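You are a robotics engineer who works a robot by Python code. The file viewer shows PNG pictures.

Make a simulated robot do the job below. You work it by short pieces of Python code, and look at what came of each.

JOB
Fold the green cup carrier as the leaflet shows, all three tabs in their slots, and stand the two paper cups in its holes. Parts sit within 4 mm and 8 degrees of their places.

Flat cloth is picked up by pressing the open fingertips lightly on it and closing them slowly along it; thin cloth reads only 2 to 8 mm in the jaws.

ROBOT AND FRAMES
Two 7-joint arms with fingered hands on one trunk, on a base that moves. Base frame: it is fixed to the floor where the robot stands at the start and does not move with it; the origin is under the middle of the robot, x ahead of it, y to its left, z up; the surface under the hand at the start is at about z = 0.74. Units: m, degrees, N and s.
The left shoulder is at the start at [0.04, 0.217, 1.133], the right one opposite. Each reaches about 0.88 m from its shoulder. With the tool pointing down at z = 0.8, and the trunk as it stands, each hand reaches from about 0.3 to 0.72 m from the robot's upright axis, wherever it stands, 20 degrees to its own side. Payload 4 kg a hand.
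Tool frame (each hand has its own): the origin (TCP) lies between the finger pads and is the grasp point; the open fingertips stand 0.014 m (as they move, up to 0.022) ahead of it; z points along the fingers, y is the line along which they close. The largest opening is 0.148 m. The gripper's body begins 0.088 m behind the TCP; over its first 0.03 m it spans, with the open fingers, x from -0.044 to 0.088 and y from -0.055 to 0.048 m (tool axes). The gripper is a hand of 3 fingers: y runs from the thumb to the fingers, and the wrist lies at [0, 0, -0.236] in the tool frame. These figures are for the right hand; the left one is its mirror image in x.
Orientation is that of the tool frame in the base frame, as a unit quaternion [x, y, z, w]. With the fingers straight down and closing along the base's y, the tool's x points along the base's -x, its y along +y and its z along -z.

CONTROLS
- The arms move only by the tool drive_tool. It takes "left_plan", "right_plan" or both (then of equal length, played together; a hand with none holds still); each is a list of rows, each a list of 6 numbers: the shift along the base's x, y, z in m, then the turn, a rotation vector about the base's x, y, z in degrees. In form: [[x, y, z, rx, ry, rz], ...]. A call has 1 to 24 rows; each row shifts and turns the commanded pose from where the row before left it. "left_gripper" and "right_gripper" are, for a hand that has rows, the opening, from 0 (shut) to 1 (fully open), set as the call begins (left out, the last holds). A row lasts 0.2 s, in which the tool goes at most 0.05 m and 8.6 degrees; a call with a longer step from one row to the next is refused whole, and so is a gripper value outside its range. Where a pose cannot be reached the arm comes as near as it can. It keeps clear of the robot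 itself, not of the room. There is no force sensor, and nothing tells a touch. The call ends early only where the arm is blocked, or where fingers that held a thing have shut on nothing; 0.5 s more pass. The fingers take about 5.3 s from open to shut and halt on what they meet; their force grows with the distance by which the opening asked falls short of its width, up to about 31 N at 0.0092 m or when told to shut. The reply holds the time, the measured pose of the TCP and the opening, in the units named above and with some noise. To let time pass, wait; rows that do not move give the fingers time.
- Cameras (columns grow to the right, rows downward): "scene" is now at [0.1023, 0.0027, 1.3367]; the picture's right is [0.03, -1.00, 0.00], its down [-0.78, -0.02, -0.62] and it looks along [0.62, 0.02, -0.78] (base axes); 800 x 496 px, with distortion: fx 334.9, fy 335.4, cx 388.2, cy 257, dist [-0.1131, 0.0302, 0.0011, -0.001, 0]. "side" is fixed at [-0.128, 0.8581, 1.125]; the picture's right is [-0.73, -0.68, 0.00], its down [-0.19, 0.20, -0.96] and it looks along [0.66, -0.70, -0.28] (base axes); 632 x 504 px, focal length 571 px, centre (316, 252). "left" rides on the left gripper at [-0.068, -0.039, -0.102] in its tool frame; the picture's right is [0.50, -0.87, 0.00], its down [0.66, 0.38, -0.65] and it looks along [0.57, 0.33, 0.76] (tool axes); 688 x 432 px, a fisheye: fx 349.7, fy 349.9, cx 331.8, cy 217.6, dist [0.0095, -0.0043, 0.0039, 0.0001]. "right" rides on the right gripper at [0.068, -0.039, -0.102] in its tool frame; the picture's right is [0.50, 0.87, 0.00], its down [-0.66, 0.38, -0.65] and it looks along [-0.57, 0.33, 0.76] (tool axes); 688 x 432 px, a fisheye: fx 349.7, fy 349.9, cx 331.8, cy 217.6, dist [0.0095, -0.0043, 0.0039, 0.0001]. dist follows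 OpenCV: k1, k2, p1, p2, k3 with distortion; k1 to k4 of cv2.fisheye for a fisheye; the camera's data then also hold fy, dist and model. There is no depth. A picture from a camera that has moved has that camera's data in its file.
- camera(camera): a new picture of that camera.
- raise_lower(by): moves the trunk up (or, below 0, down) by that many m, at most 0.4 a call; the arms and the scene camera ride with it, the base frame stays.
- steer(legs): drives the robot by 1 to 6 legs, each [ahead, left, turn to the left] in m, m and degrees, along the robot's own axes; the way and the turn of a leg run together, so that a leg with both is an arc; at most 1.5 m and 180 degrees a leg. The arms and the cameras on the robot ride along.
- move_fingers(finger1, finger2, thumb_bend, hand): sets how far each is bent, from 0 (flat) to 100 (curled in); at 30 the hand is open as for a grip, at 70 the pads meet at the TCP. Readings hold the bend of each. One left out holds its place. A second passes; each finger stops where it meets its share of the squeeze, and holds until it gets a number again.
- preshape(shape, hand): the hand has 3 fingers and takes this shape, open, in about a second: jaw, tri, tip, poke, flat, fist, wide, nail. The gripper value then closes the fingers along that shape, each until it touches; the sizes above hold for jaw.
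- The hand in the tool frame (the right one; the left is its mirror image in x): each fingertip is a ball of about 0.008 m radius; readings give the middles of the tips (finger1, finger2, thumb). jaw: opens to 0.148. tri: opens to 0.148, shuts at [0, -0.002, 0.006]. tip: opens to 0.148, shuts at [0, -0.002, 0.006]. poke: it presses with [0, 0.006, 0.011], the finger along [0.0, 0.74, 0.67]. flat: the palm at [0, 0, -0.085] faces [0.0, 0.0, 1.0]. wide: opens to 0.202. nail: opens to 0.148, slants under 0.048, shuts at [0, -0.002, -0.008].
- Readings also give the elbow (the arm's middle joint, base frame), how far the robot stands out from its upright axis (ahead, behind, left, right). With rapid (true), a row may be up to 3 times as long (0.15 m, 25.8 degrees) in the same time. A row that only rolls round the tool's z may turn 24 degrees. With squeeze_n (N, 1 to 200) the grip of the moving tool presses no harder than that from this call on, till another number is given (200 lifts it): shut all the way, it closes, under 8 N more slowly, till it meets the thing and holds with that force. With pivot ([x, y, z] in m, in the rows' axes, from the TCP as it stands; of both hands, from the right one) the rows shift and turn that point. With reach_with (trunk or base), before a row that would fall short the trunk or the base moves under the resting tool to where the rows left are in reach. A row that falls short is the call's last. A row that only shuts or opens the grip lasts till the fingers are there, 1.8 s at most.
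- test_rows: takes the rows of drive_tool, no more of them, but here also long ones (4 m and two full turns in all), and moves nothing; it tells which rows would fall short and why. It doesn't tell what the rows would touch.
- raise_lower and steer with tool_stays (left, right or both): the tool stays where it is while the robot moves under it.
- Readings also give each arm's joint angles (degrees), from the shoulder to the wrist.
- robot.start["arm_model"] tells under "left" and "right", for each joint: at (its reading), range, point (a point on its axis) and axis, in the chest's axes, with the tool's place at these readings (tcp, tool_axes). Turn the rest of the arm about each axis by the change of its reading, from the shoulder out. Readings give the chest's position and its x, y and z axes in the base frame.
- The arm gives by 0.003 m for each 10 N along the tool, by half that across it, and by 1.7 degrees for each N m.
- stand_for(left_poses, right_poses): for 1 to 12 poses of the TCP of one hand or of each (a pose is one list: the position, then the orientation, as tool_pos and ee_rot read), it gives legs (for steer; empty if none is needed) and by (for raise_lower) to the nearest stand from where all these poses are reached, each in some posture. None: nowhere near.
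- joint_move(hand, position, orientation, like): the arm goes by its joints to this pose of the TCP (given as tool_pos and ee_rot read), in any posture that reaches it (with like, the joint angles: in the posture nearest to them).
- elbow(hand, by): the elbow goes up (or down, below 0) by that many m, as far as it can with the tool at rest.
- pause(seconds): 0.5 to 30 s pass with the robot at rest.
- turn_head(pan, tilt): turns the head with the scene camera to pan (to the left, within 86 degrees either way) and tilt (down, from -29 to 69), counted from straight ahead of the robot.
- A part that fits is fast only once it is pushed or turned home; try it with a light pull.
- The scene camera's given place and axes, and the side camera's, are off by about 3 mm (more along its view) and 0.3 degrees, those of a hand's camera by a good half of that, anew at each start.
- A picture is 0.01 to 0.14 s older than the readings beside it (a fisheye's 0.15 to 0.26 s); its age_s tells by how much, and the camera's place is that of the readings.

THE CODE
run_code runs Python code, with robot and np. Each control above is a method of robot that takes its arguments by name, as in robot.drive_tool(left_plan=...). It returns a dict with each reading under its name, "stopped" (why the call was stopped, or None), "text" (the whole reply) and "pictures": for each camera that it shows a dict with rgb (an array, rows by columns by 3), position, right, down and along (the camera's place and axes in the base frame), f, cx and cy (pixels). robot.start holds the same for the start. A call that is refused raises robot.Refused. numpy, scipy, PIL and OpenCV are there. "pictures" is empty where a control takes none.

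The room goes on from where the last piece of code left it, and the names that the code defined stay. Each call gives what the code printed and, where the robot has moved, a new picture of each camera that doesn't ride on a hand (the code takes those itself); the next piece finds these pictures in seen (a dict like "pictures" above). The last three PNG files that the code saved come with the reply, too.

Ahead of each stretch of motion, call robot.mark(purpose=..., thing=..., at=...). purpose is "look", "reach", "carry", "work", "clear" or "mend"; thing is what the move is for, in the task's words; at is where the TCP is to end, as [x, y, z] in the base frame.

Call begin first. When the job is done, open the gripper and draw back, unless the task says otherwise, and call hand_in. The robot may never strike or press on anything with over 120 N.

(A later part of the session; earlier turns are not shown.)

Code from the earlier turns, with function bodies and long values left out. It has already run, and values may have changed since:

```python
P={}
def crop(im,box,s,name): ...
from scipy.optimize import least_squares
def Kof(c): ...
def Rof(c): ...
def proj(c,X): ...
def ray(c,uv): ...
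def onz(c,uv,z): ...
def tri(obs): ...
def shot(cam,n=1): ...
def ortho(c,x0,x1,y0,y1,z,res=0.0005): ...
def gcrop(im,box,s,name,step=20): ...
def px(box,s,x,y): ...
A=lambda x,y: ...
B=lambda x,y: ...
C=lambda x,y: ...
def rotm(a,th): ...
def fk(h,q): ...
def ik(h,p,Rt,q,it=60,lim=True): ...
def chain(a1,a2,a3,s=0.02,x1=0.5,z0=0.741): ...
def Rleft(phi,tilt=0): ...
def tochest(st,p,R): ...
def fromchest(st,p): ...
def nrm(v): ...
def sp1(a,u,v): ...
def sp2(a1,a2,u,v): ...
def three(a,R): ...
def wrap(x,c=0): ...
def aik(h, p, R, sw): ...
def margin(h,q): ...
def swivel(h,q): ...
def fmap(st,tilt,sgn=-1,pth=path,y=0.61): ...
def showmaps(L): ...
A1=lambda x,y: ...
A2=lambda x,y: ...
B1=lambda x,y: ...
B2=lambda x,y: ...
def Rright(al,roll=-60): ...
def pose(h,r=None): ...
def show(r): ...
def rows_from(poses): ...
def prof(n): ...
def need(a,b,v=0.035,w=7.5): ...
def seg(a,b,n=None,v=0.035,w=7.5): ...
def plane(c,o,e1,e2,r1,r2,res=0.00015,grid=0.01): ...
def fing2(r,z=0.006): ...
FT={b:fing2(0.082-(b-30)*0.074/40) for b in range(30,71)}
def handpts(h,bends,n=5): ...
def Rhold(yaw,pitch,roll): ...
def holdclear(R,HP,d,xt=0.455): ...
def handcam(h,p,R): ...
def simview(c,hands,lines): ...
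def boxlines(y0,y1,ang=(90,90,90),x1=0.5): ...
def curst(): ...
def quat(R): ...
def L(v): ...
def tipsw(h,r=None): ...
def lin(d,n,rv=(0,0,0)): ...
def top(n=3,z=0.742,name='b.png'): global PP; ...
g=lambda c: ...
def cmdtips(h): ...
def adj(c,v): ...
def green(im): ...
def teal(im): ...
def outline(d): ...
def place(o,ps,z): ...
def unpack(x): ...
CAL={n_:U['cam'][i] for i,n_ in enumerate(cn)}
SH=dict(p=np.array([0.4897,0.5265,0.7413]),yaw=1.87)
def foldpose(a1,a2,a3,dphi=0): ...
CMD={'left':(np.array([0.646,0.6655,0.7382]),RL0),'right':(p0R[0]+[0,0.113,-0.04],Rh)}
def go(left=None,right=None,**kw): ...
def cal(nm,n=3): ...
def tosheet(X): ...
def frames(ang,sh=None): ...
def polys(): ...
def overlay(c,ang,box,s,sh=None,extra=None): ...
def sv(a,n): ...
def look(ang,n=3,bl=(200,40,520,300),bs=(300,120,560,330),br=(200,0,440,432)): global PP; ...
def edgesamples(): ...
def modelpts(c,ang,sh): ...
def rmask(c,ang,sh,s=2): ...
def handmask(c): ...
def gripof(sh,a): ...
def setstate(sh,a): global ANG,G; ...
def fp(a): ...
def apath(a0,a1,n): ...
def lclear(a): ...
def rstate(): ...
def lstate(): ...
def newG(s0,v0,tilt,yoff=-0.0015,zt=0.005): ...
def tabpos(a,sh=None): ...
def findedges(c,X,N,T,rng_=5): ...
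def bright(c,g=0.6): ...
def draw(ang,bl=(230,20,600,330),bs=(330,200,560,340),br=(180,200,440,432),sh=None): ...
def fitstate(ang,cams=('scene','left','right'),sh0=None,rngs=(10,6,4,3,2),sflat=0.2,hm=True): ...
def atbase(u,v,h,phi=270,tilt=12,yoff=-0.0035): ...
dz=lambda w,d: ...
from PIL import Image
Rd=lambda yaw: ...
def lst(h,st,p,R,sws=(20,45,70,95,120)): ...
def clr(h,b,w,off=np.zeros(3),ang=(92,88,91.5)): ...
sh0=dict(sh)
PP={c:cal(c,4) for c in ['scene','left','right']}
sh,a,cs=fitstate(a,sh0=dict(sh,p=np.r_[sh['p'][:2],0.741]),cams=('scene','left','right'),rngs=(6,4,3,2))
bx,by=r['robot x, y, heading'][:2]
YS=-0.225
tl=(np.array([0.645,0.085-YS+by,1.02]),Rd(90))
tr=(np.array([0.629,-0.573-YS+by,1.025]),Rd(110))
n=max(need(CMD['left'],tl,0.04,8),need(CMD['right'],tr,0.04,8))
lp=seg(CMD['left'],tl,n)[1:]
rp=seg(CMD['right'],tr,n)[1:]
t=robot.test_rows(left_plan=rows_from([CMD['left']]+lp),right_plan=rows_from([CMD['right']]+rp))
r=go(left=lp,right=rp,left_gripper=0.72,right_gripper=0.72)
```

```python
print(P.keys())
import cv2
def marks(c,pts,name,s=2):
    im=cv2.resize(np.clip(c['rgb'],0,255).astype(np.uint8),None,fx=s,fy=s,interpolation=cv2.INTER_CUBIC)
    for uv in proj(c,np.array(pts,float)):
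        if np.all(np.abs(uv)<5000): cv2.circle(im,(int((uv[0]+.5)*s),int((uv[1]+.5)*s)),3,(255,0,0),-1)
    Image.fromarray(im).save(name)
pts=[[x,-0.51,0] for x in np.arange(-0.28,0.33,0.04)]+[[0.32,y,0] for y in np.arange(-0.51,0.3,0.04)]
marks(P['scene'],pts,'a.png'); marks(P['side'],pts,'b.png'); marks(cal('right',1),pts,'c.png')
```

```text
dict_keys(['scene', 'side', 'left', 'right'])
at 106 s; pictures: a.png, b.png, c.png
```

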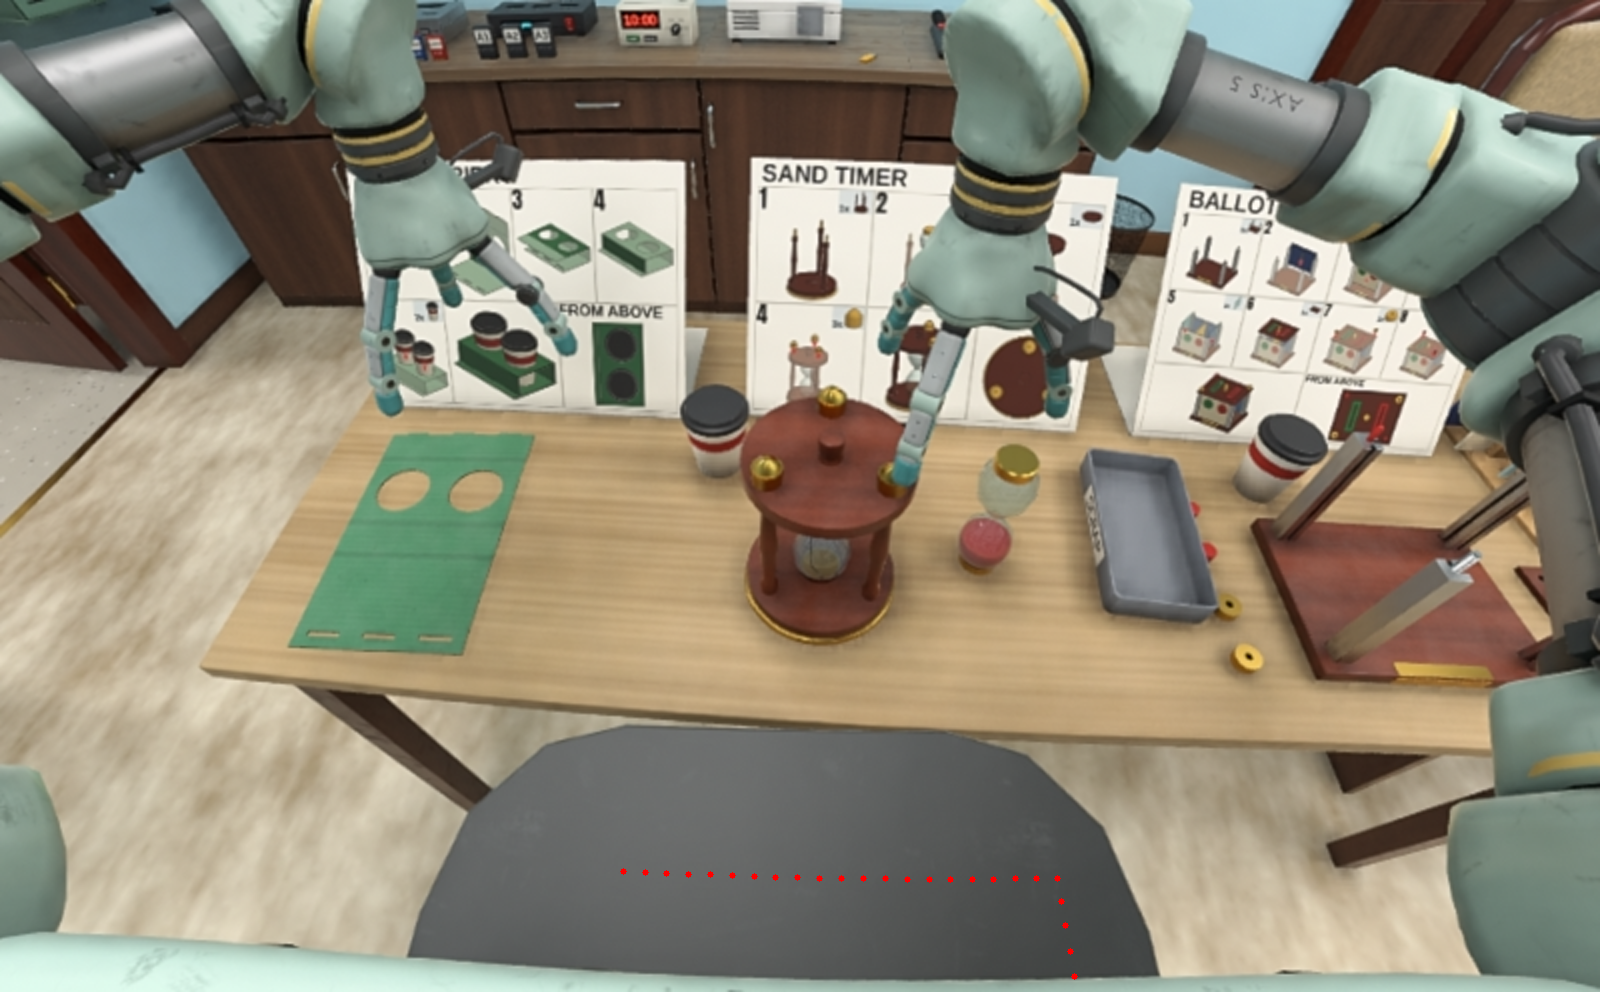

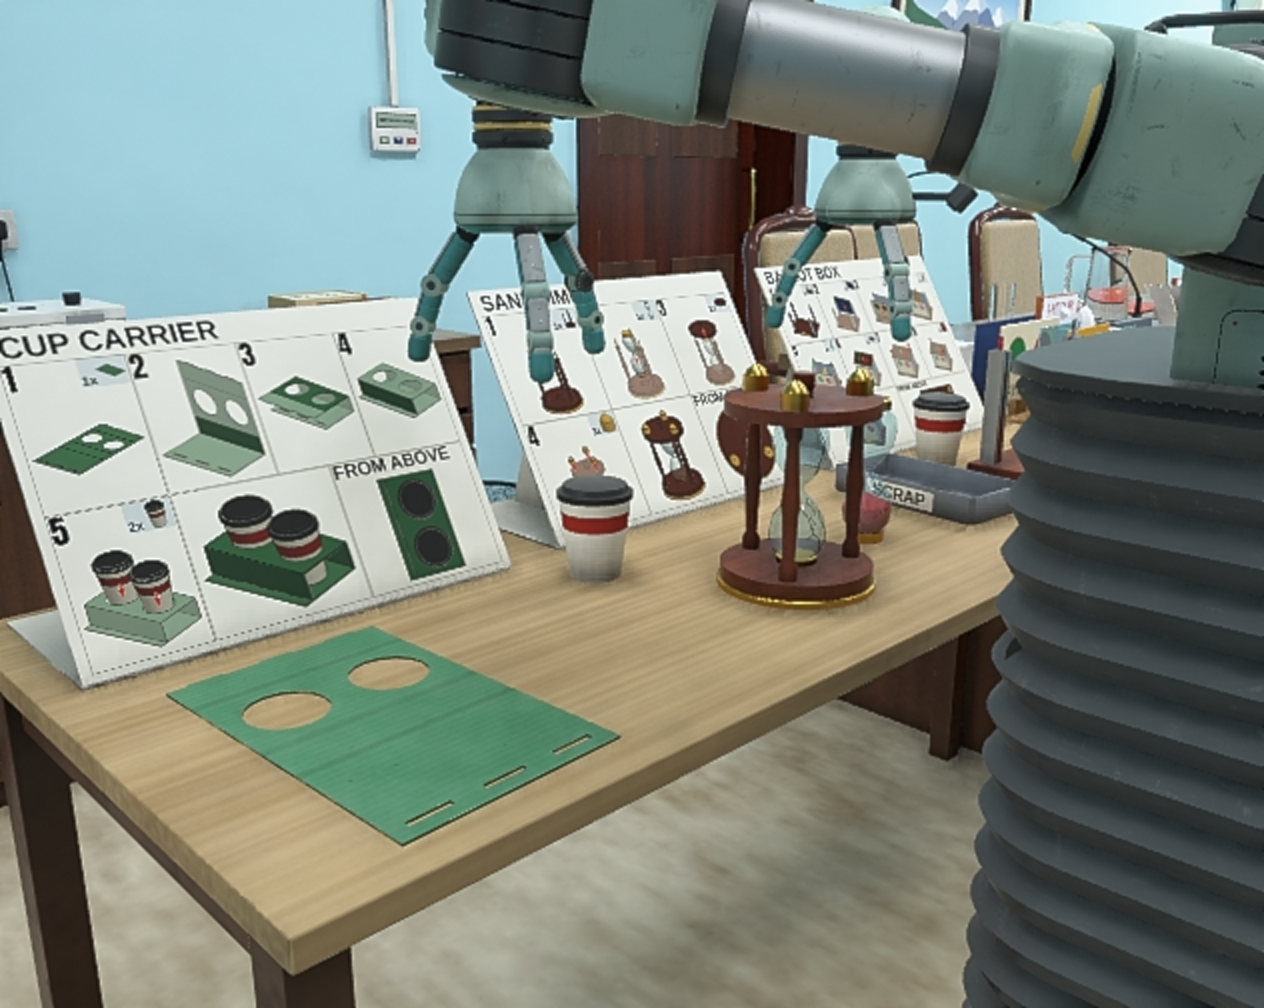

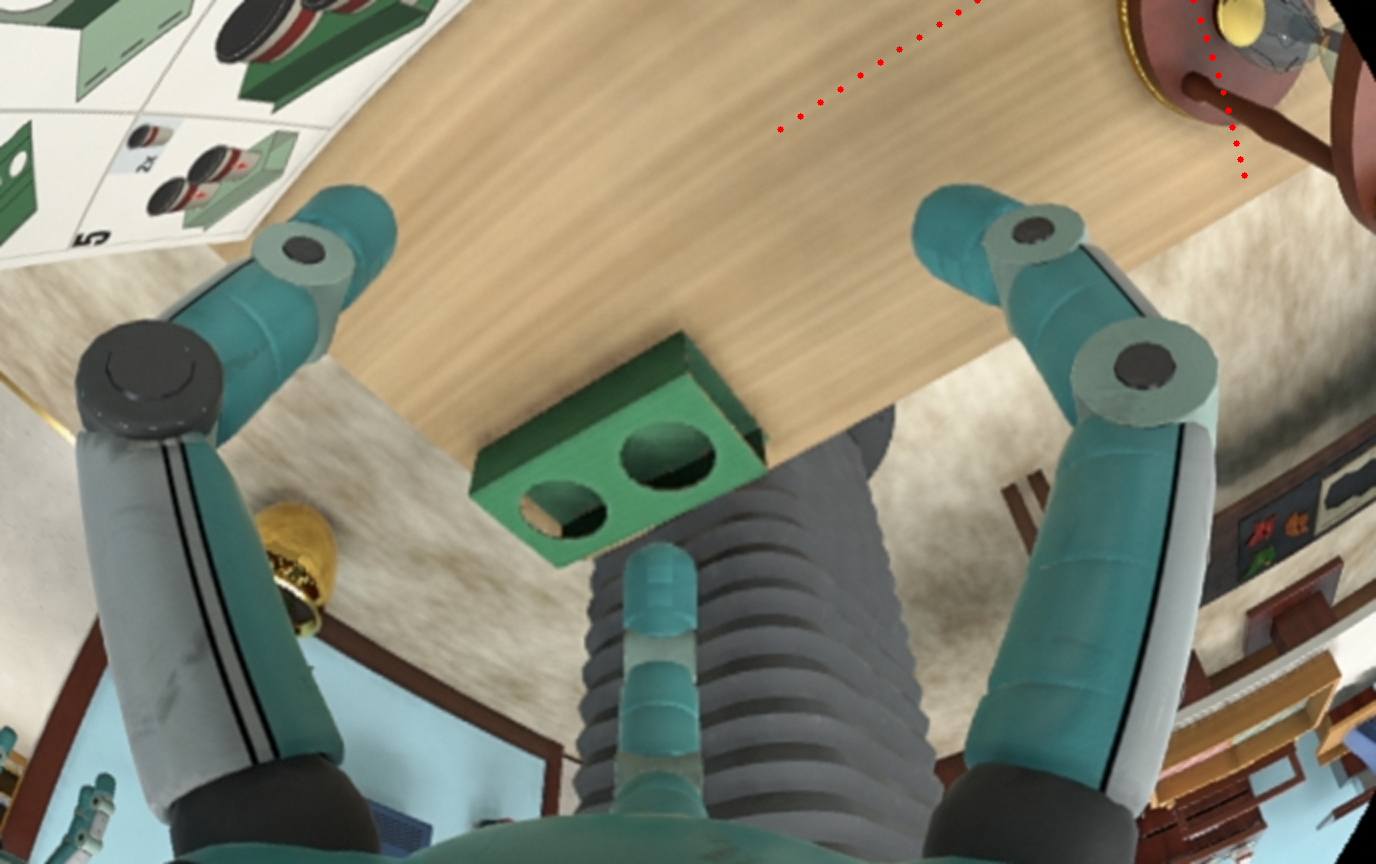

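```python
r=robot.steer(legs=[[-0.003,-0.86,0]]); show(r)
for h in ('left','right'): CMD[h]=pose(h)
PP={c:cal(c,4) for c in ['scene','side','left','right']}
print(CAL)
Image.fromarray(np.clip(PP['left']['rgb'],0,255).astype(np.uint8)).resize((1376,864),Image.BICUBIC).save('a.png')
Image.fromarray(np.clip(PP['right']['rgb'],0,255).astype(np.uint8)).resize((1376,864),Image.BICUBIC).save('b.png')
```

```text
stopped: None t 110.2 base [0.0196, -0.2271, 0.2] chest [0.0264, -0.2337, 1.2331]
  left [0.6469, 0.0817, 1.0217] [-0.707, 0.708, 0.004, 0.001] w 0.1036 bend [41.0, 41.0, 43.0] 
    tips [[-0.0533, 0.0303, 0.007], [0.053, 0.0307, 0.0062], [0.0004, -0.0597, 0.0056]] q [76.3, 29.3, -49.4, 59.2, 117.8, -144.6, -103.1] elb [0.3841, 0.1475, 1.1754]
  right [0.6304, -0.5778, 1.0281] [0.821, -0.571, -0.001, -0.002] w 0.1061 bend [42.0, 41.0, 42.0] 
    tips [[0.0516, 0.0299, 0.006], [-0.0528, 0.0314, 0.0057], [0.0003, -0.0624, 0.0056]] q [87.6, 40.4, -77.7, 64.3, -138.4, 122.0, -38.9] elb [0.3583, -0.6578, 1.2256]
{'scene': array([ 0.7593,  3.5112,  2.1823, -0.1333,  0.0345,  0.136 ]), 'side': array([-0.3215, -0.1065,  2.2941,  0.0229,  0.1013, -0.0829]), 'left': array([ 0.0468,  0.3228,  1.2808, -0.1311, -0.0676, -0.0348]), 'right': array([ 1.6935, -0.3136,  1.1983,  0.0164,  0.1593,  0.0853])}
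at 110 s; pictures: scene, side, a.png, b.png
```

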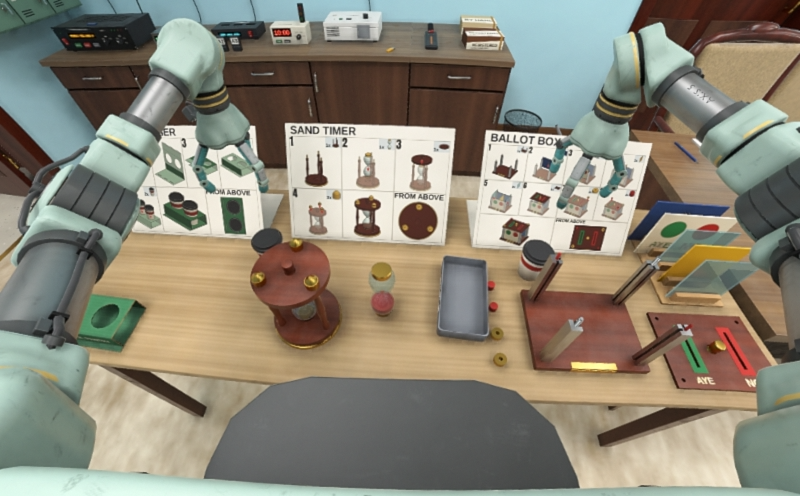

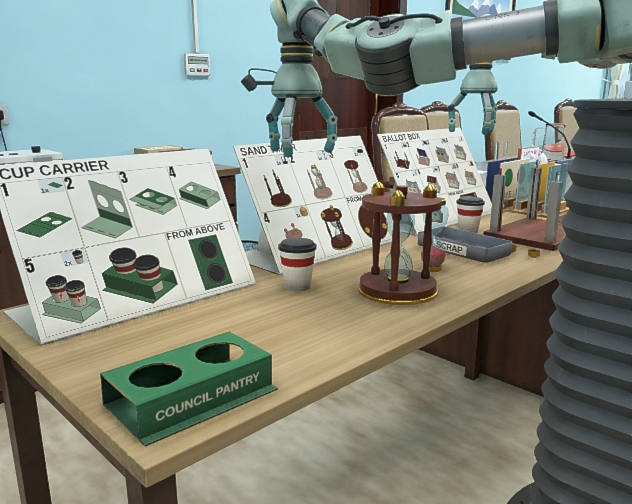

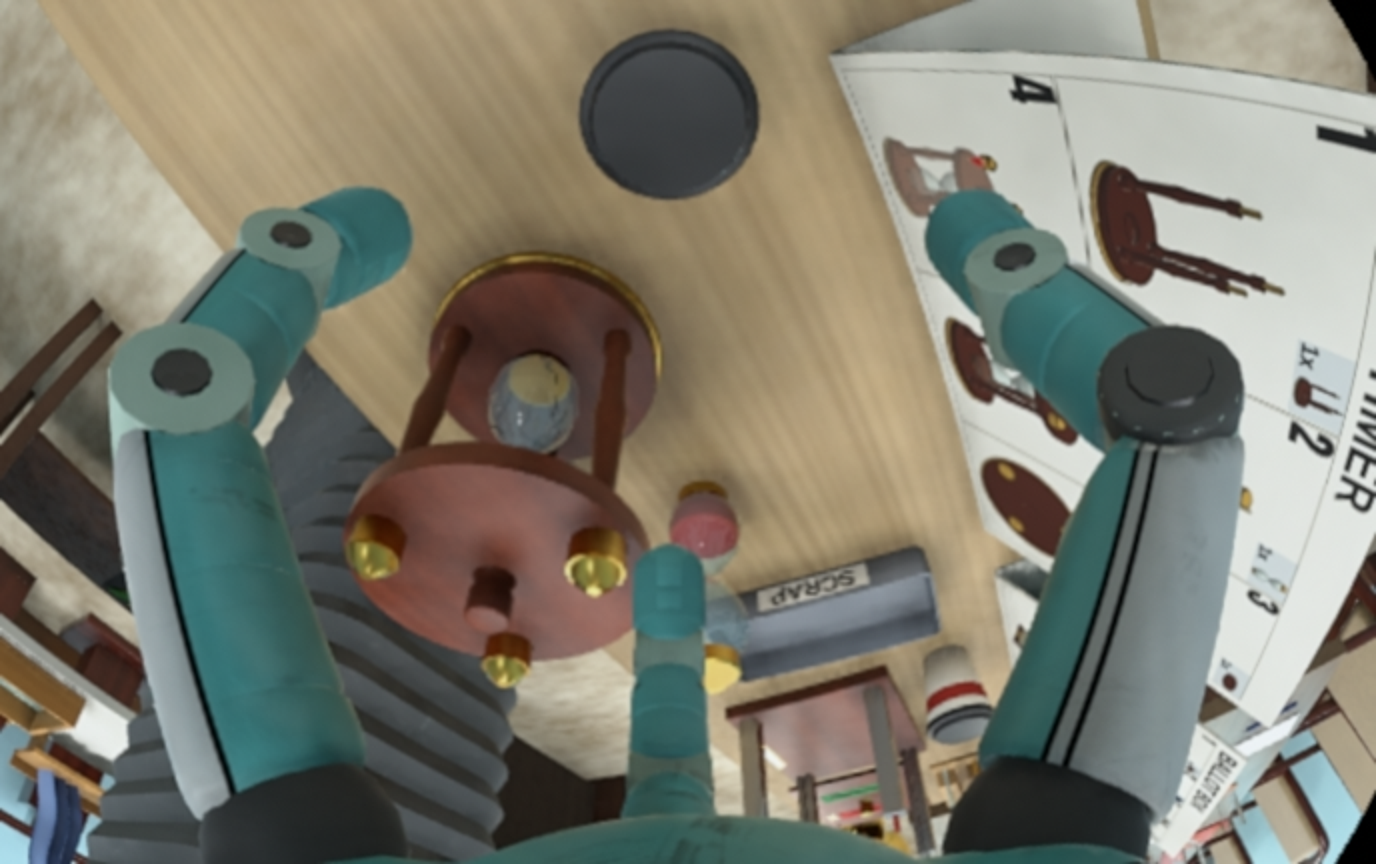

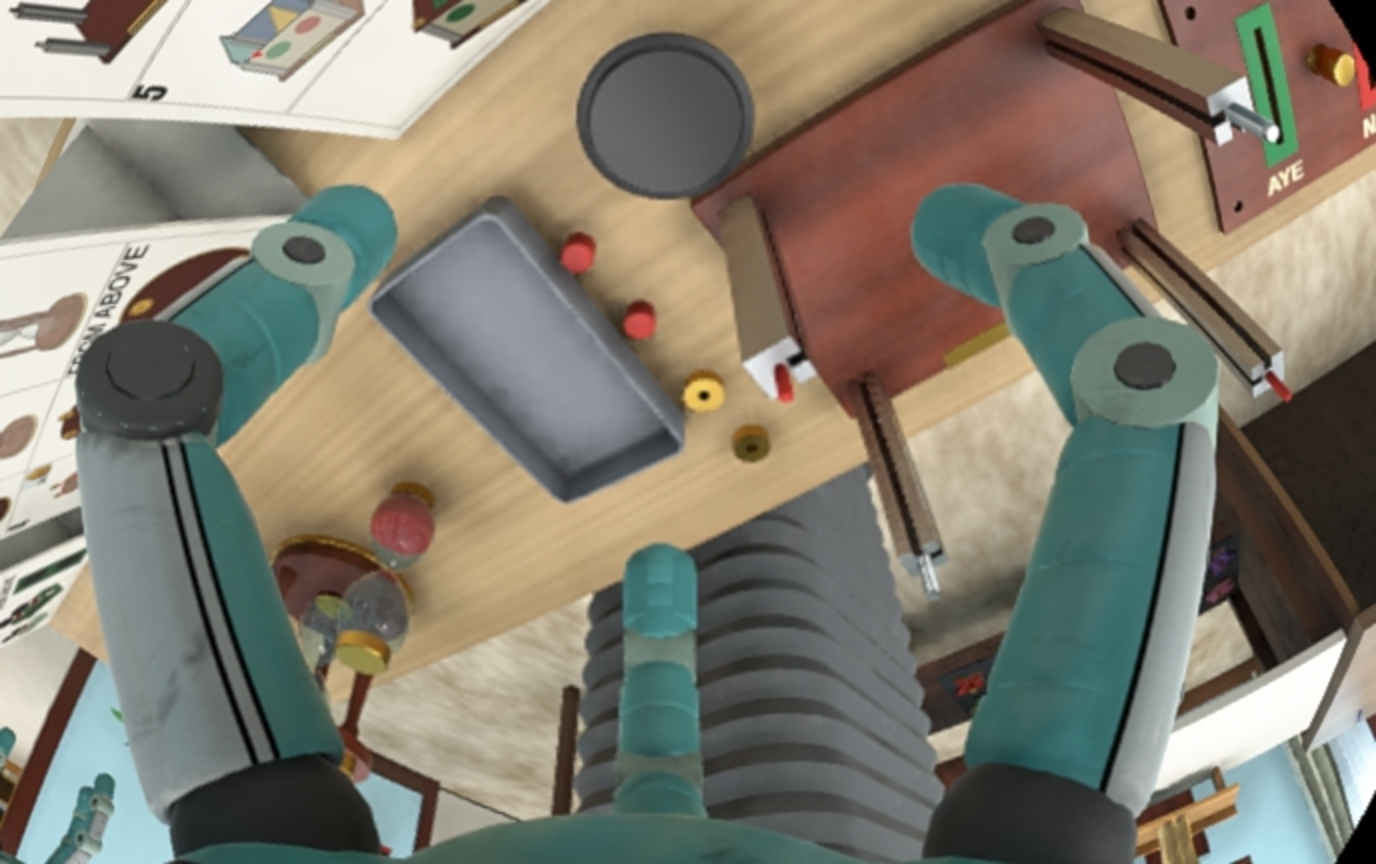

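```python
from scipy.ndimage import map_coordinates, gaussian_filter
def lidfit(c,c0,z,r0=0.038,rng=0.008,arc=None):
    g=gaussian_filter(c['rgb'].astype(float)[...,0],0.6); x=np.r_[c0,r0]
    for it in range(3):
        pts=[]
        for t in np.radians(np.arange(0,360,6) if arc is None else arc):
            rr=np.linspace(x[2]-rng,x[2]+rng,81); X=np.c_[x[0]+rr*np.cos(t),x[1]+rr*np.sin(t),np.full(81,z)]; uv=proj(c,X)
            v=map_coordinates(g,[uv[:,1],uv[:,0]],order=3); d=np.gradient(v); k=d.argmax(); pts.append(X[k,:2])
        pts=np.array(pts); s=least_squares(lambda x:(np.linalg.norm(pts-x[:2],axis=1)-x[2])*1000,x,loss='cauchy',f_scale=0.4); x=s.x; rng=max(rng/2,0.003)
    return x,np.median(np.abs(s.fun))
for z in (0.825,0.83):
    print(z,lidfit(PP['left'],(0.649,0.085),z),lidfit(PP['right'],(0.629,-0.573),z))
gcrop(PP['side']['rgb'],(270,230,325,298),14,'a.png')
gcrop(bright(PP['side'],0.8)['rgb'],(90,320,290,455),6,'b.png')
gcrop(PP['scene']['rgb'],(505,225,595,315),10,'c.png')
for z in (0.74,0.785,0.80,0.81,0.82,0.825,0.835):
    d=np.array([0.649,0.085,0])-PP['side']['position']; d[2]=0; d/=np.linalg.norm(d); s=np.array([-d[1],d[0],0])
    print(z,proj(PP['side'],np.array([[0.649,0.085,z]])+np.outer([0.03,0,-0.03],s)).round(1).tolist())
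print({b:np.round(FT[b],4).tolist() for b in (42,50,52,53)})
```

```text
0.825 (array([0.6466, 0.0819, 0.0385]), np.float64(0.11173127525230045)) (array([ 0.6252, -0.5781,  0.0388]), np.float64(0.09077972252108032))
0.83 (array([0.6472, 0.0831, 0.0378]), np.float64(0.1339112159270267)) (array([ 0.6262, -0.579 ,  0.0382]), np.float64(0.08286351814506057))
0.74 [[280.7, 286.3], [295.6, 286.2], [310.4, 286.0]]
0.785 [[280.4, 265.1], [295.4, 264.9], [310.4, 264.8]]
0.8 [[280.3, 257.9], [295.3, 257.8], [310.4, 257.6]]
0.81 [[280.2, 253.1], [295.3, 252.9], [310.4, 252.8]]
0.82 [[280.1, 248.2], [295.3, 248.1], [310.4, 248.0]]
0.825 [[280.1, 245.8], [295.2, 245.7], [310.4, 245.6]]
0.835 [[280.0, 240.9], [295.2, 240.8], [310.4, 240.7]]
{42: [[0.036, -0.089], [0.0672, -0.0468], [0.068, -0.0128], [0.0598, 0.006]], 50: [[0.036, -0.089], [0.0628, -0.0438], [0.0575, -0.0103], [0.045, 0.006]], 52: [[0.036, -0.089], [0.0613, -0.043], [0.0546, -0.0096], [0.0413, 0.006]], 53: [[0.036, -0.089], [0.0604, -0.0425], [0.053, -0.0093], [0.0394, 0.006]]}
at 110 s; pictures: a.png, b.png, c.png
```

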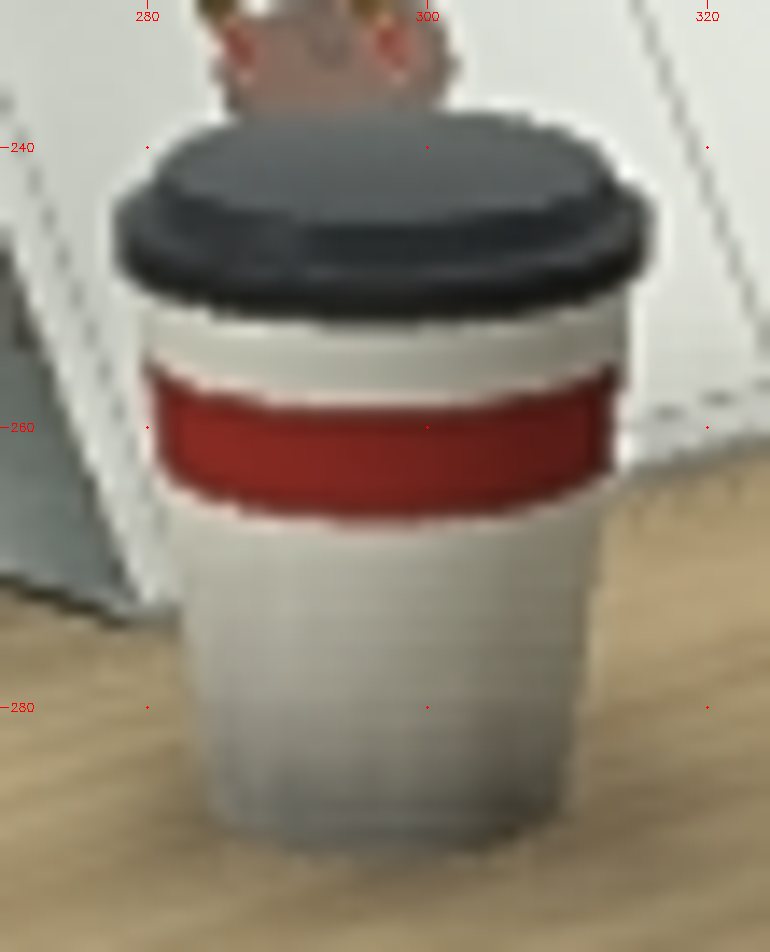

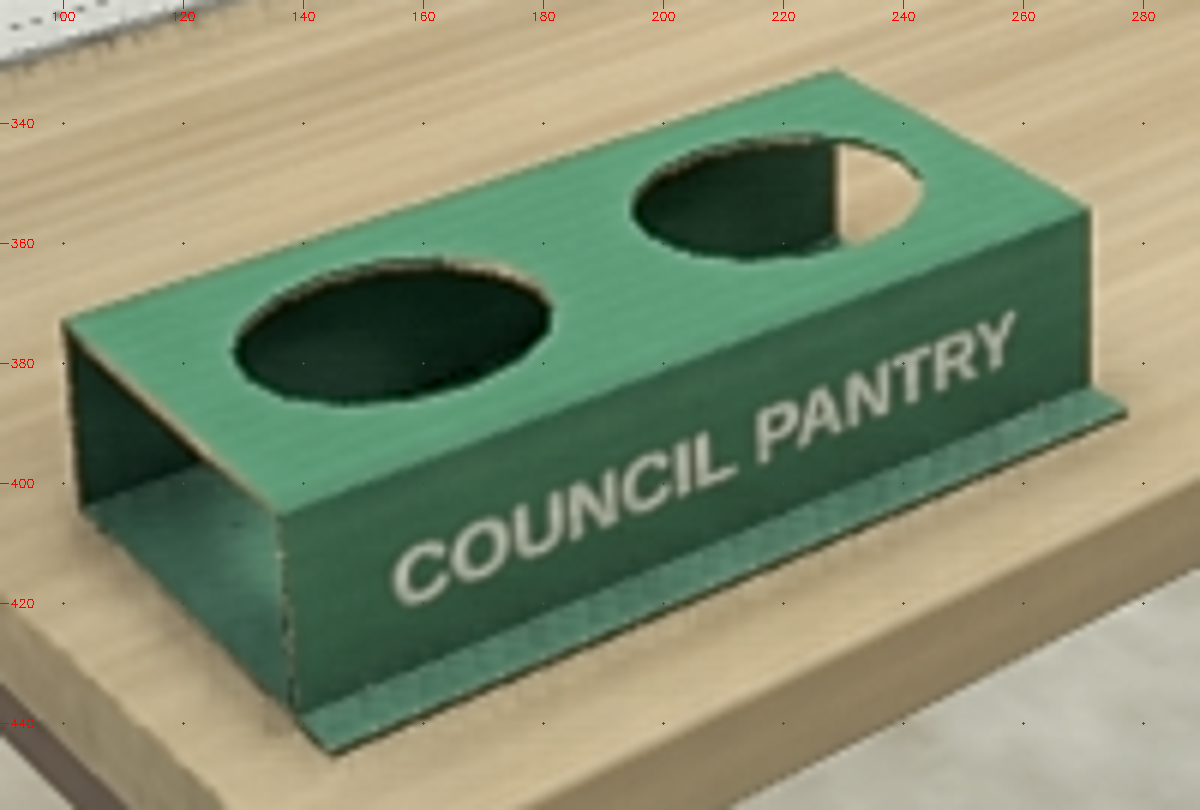

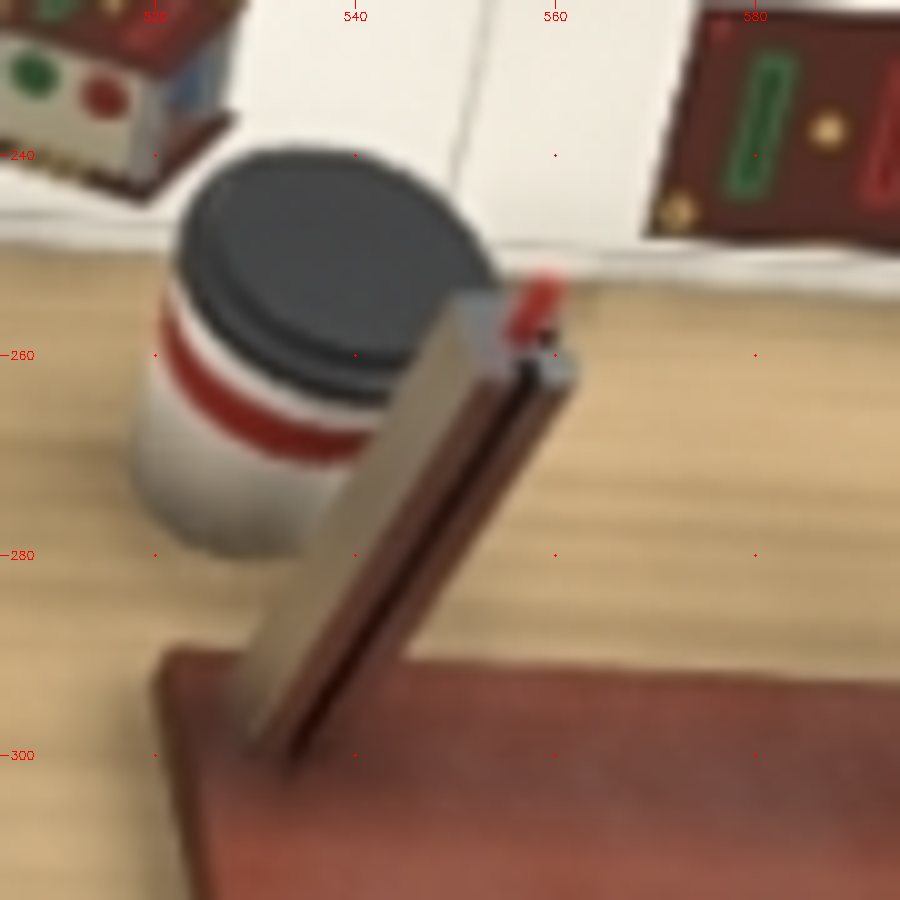

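```python
cR,cS=PP['right'],PP['scene']
X1=tri([(cR,(370.7,180.7)),(cS,(549.7,254))]); X2=tri([(cR,(392.5,197)),(cS,(559,252.5))]); print(X1,X2)
cor=onz(cR,np.array([(742,362),(787,337),(818,370),(772,397)])/2-0.25,X1[0][2]); print(cor)
C1=np.array([0.6467,0.0822]); C2=np.array([0.6255,-0.5783])
lo=np.r_[cor.min(0)[:2],0.74]; hi=np.r_[cor.max(0)[:2],X2[0][2]]
for yaw in (95,100,105,110):
  out=[]
  for z in (0.93,0.9,0.87,0.84,0.812):
    X,rad,_=handpts('right',(42,42,42),8); W=X@Rd(yaw).T+np.r_[C2,z]; d=np.linalg.norm(W-np.clip(W,lo,hi),axis=1)-rad
    out.append((round(d[:72].min()*1000),round(d[72:].min()*1000)))
  print(yaw,out)
print(np.linalg.norm(cor[:,:2]-C2,axis=1))
gl=(np.r_[C1,0.812],Rd(90)); gr=(np.r_[C2,0.812],Rd(105))
t=robot.test_rows(left_plan=rows_from(seg(CMD['left'],gl,8)),right_plan=rows_from(seg(CMD['right'],gr,8))); print(t['text'])
lst('left',curst(),*gl,sws=(20,45,70))
print(CMD)
```

```text
(array([ 0.5513, -0.5528,  0.907 ]), [array([-2.4,  0.1]), array([0.9, 0.4])]) (array([ 0.5408, -0.5628,  0.9253]), [array([-3. ,  0.1]), array([1.1, 0.4])])
[[ 0.5502 -0.5544  0.907 ]
 [ 0.5487 -0.5745  0.907 ]
 [ 0.528  -0.5757  0.907 ]
 [ 0.5285 -0.5538  0.907 ]]
95 [(39, 98), (38, 70), (37, 45), (37, 28), (37, 26)]
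100 [(34, 98), (32, 71), (31, 46), (31, 29), (31, 27)]
105 [(29, 98), (27, 71), (26, 46), (26, 29), (26, 27)]
110 [(23, 98), (21, 70), (20, 45), (20, 28), (20, 26)]
[0.079  0.0769 0.0975 0.1   ]
every row is in reach
left fingertips at the last pose, as now bent (base frame): [[0.614, 0.136, 0.806], [0.615, 0.03, 0.806], [0.706, 0.083, 0.807]]
right fingertips at the last pose, as now bent (base frame): [[0.609, -0.636, 0.805], [0.581, -0.535, 0.805], [0.685, -0.562, 0.805]]
  sw 20 [([55, 14, -14, 41, 58, -116, -143], 29), ([55, 14, -14, 41, 160, 116, -41], 3)] elb [0.37 0.06 1.05]
  sw 45 [([58, 21, -39, 41, 78, -109, -138], 33), ([58, 21, -39, 41, -173, 109, -28], -8)] elb [0.37 0.09 1.07]
  sw 70 [([65, 25, -65, 41, 95, -98, -137], 34), ([65, 25, -65, 41, -145, 98, -17], 19)] elb [0.37 0.12 1.1 ]
{'left': (array([0.6469, 0.0817, 1.0217]), array([[-0.0014, -1.    , -0.0042],
       [-1.    ,  0.0014,  0.0071],
       [-0.0071,  0.0042, -1.    ]])), 'right': (array([ 0.6304, -0.5778,  1.0281]), array([[ 0.348 , -0.9375,  0.0006],
       [-0.9375, -0.348 ,  0.0044],
       [-0.0039, -0.0021, -1.    ]]))}
at 110 s; pictures: scene, side
```

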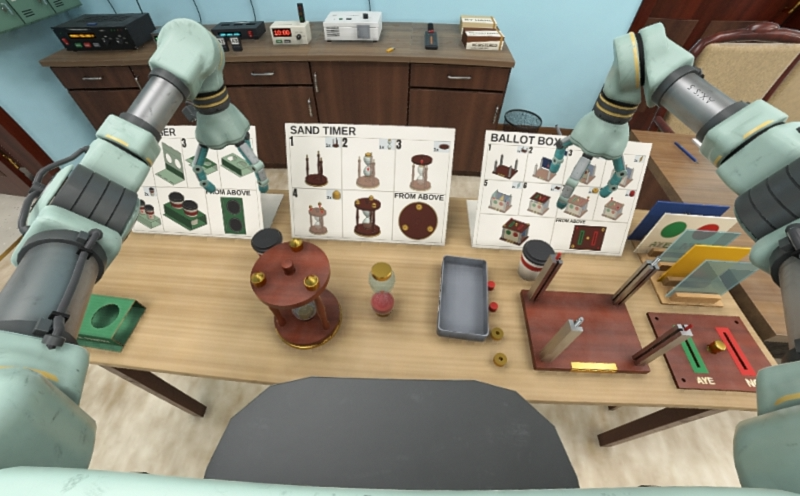

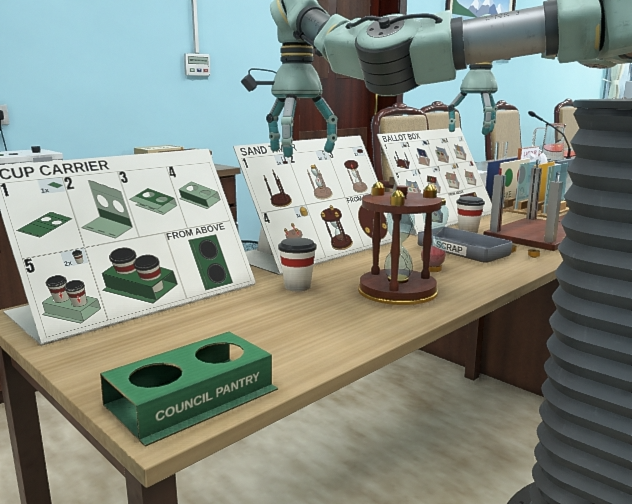

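```python
gr=(np.r_[C2,0.812],Rd(100))
robot.mark(purpose='reach',thing='the two paper cups',at=L(gl[0]))
r=go(left=seg(CMD['left'],gl,9)[1:],right=seg(CMD['right'],gr,9)[1:])
PP={c:cal(c,3) for c in ['left','right']}
for h,c0 in (('left',C1),('right',C2)):
    print(h,[lidfit(PP[h],c0,z,rng=0.006) for z in (0.822,0.826)])
def ring(c0,r,z,n=40):
    t=np.linspace(0,2*np.pi,n,endpoint=False); return np.c_[c0[0]+r*np.cos(t),c0[1]+r*np.sin(t),np.full(n,z)]
marks(PP['left'],ring(C1,0.0385,0.824),'a.png'); marks(PP['right'],ring(C2,0.0385,0.824),'b.png')
```

```text
stopped: None t 113.5 base [0.0196, -0.2267, 0.2] chest [0.0267, -0.2296, 1.2316]
  left [0.6441, 0.0811, 0.8133] [-0.706, 0.708, -0.002, 0.0] w 0.1036 bend [41.0, 41.0, 43.0] 
    tips [[-0.0533, 0.0303, 0.007], [0.053, 0.0307, 0.0062], [0.0004, -0.0597, 0.0056]] q [58.0, 23.4, -43.7, 47.1, 83.1, -109.8, -133.7] elb [0.3615, 0.1176, 1.0706]
  right [0.6242, -0.5776, 0.8126] [0.767, -0.641, 0.0, 0.001] w 0.1061 bend [42.0, 41.0, 42.0] 
    tips [[0.0516, 0.0299, 0.006], [-0.0528, 0.0314, 0.0057], [0.0003, -0.0624, 0.0056]] q [64.4, 35.1, -71.0, 54.1, -138.5, 96.7, -22.2] elb [0.3523, -0.6316, 1.1062]
left [(array([0.6449, 0.0786, 0.0408]), np.float64(0.8135420021580451)), (array([0.6465, 0.0816, 0.039 ]), np.float64(0.798393485451375))]
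right [(array([ 0.626 , -0.576 ,  0.0375]), np.float64(0.6920961098263526)), (array([ 0.6252, -0.5759,  0.0393]), np.float64(0.7565665181401213))]
at 114 s; pictures: scene, side, a.png, b.png
```

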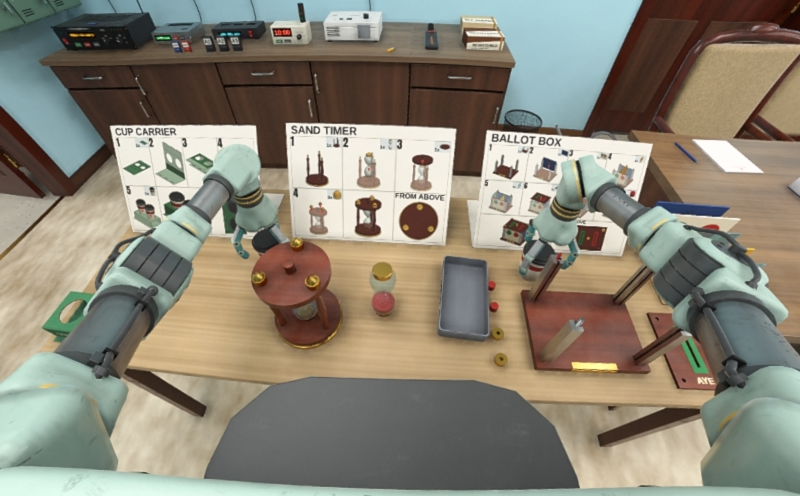

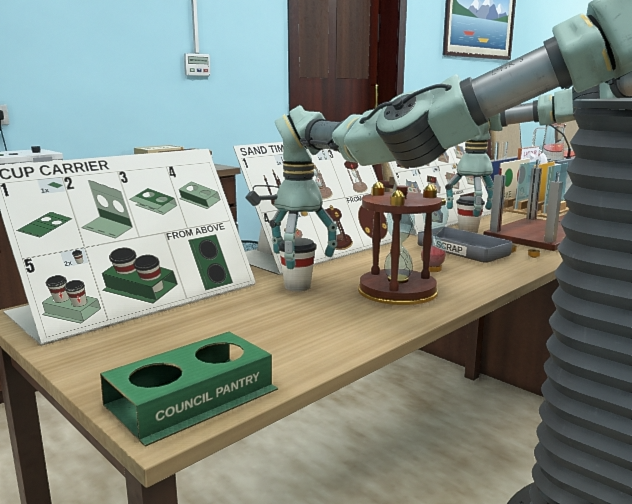

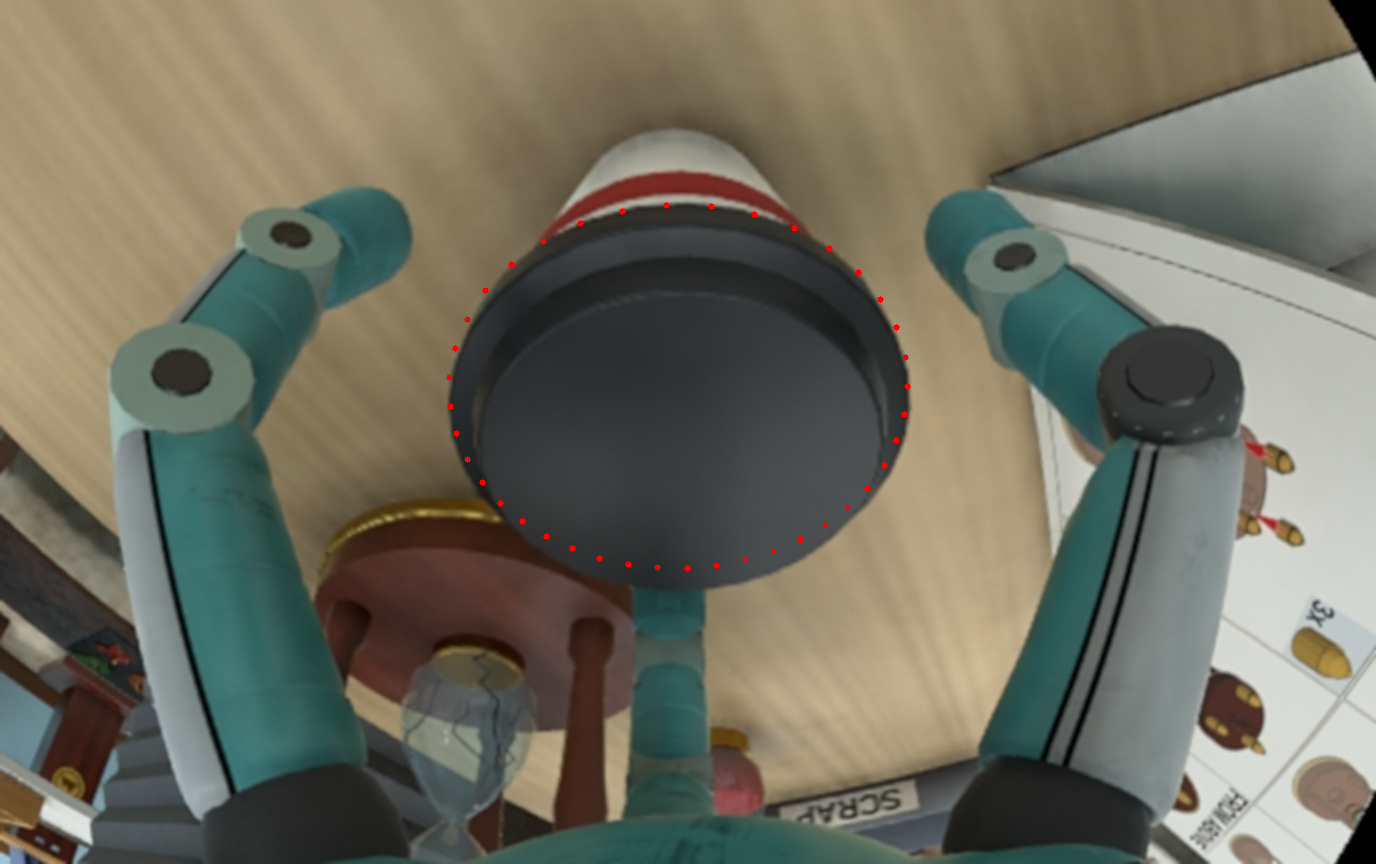

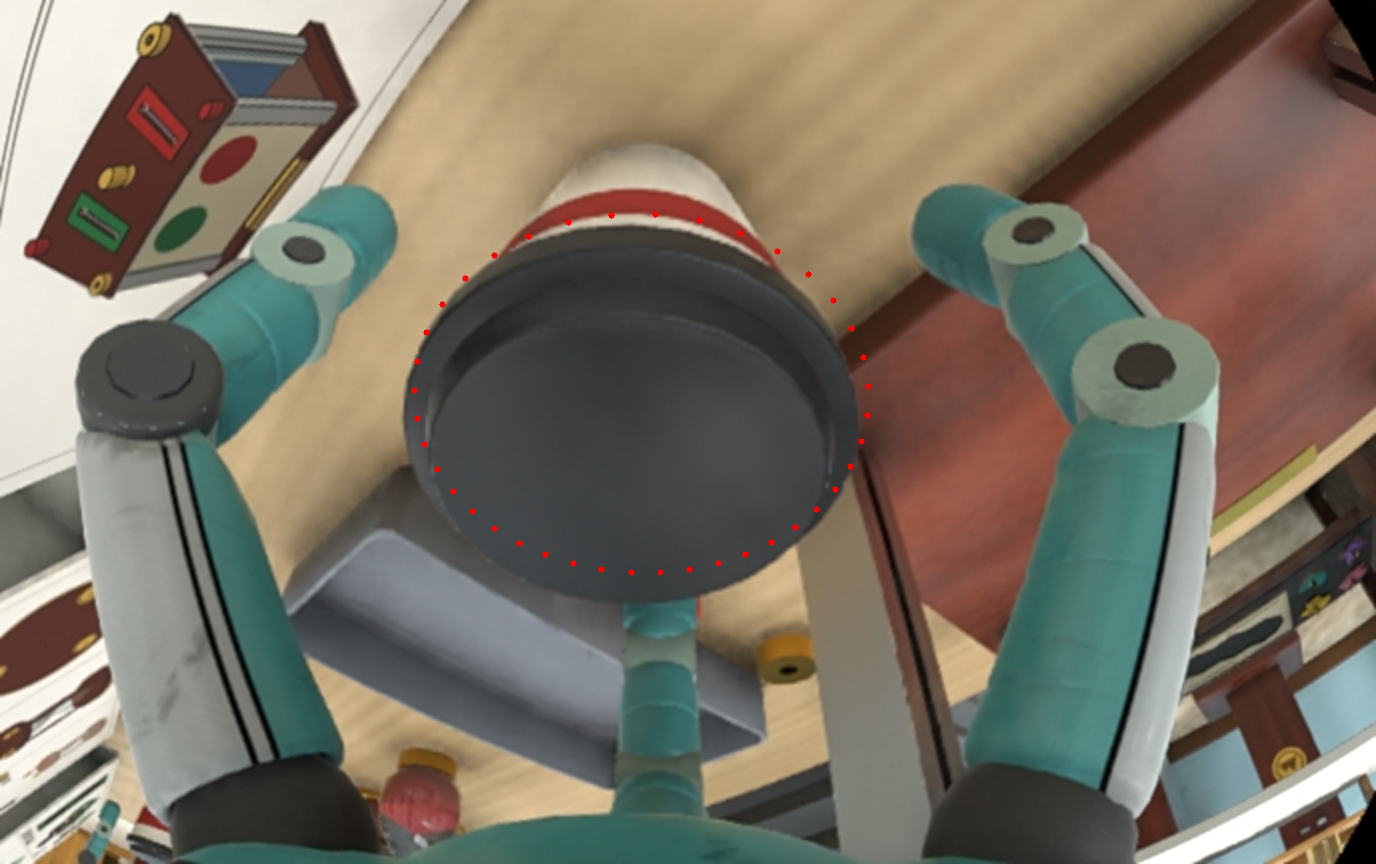

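```python
gl=(gl[0]+[0.002,0,0],gl[1]); gr=(gr[0]+[0.0015,0.0015,0],gr[1])
r=go(left=[gl]*7,right=[gr]*7,left_gripper=0,right_gripper=0,squeeze_n=8)
PP={c:cal(c,3) for c in ['left','right','side']}
marks(PP['left'],ring(pose('left')[0],0.0385,0.824),'a.png'); marks(PP['right'],ring(pose('right')[0],0.0385,0.824),'b.png')
gcrop(PP['side']['rgb'],(260,200,345,298),9,'c.png')
```

```text
stopped: None t 115.5 base [0.0196, -0.2267, 0.2] chest [0.0267, -0.2294, 1.2316]
  left [0.6454, 0.0827, 0.8121] [-0.706, 0.708, -0.001, -0.001] w 0.0661 bend [52.0, 53.0, 52.0] 
    tips [[-0.0356, 0.021, 0.0059], [0.0344, 0.0198, 0.0058], [-0.0005, -0.0409, 0.006]] q [58.5, 22.9, -43.7, 45.8, 82.7, -109.3, -134.6] elb [0.3638, 0.1111, 1.0746]
  right [0.6264, -0.5775, 0.8127] [0.767, -0.641, 0.0, 0.001] w 0.0646 bend [54.0, 52.0, 52.0] 
    tips [[0.0333, 0.0192, 0.0067], [-0.0364, 0.021, 0.0071], [-0.0009, -0.0421, 0.0059]] q [64.6, 34.7, -71.0, 53.4, -138.4, 96.6, -22.4] elb [0.3555, -0.6292, 1.1059]
at 116 s; pictures: scene, side, a.png, b.png, c.png
```

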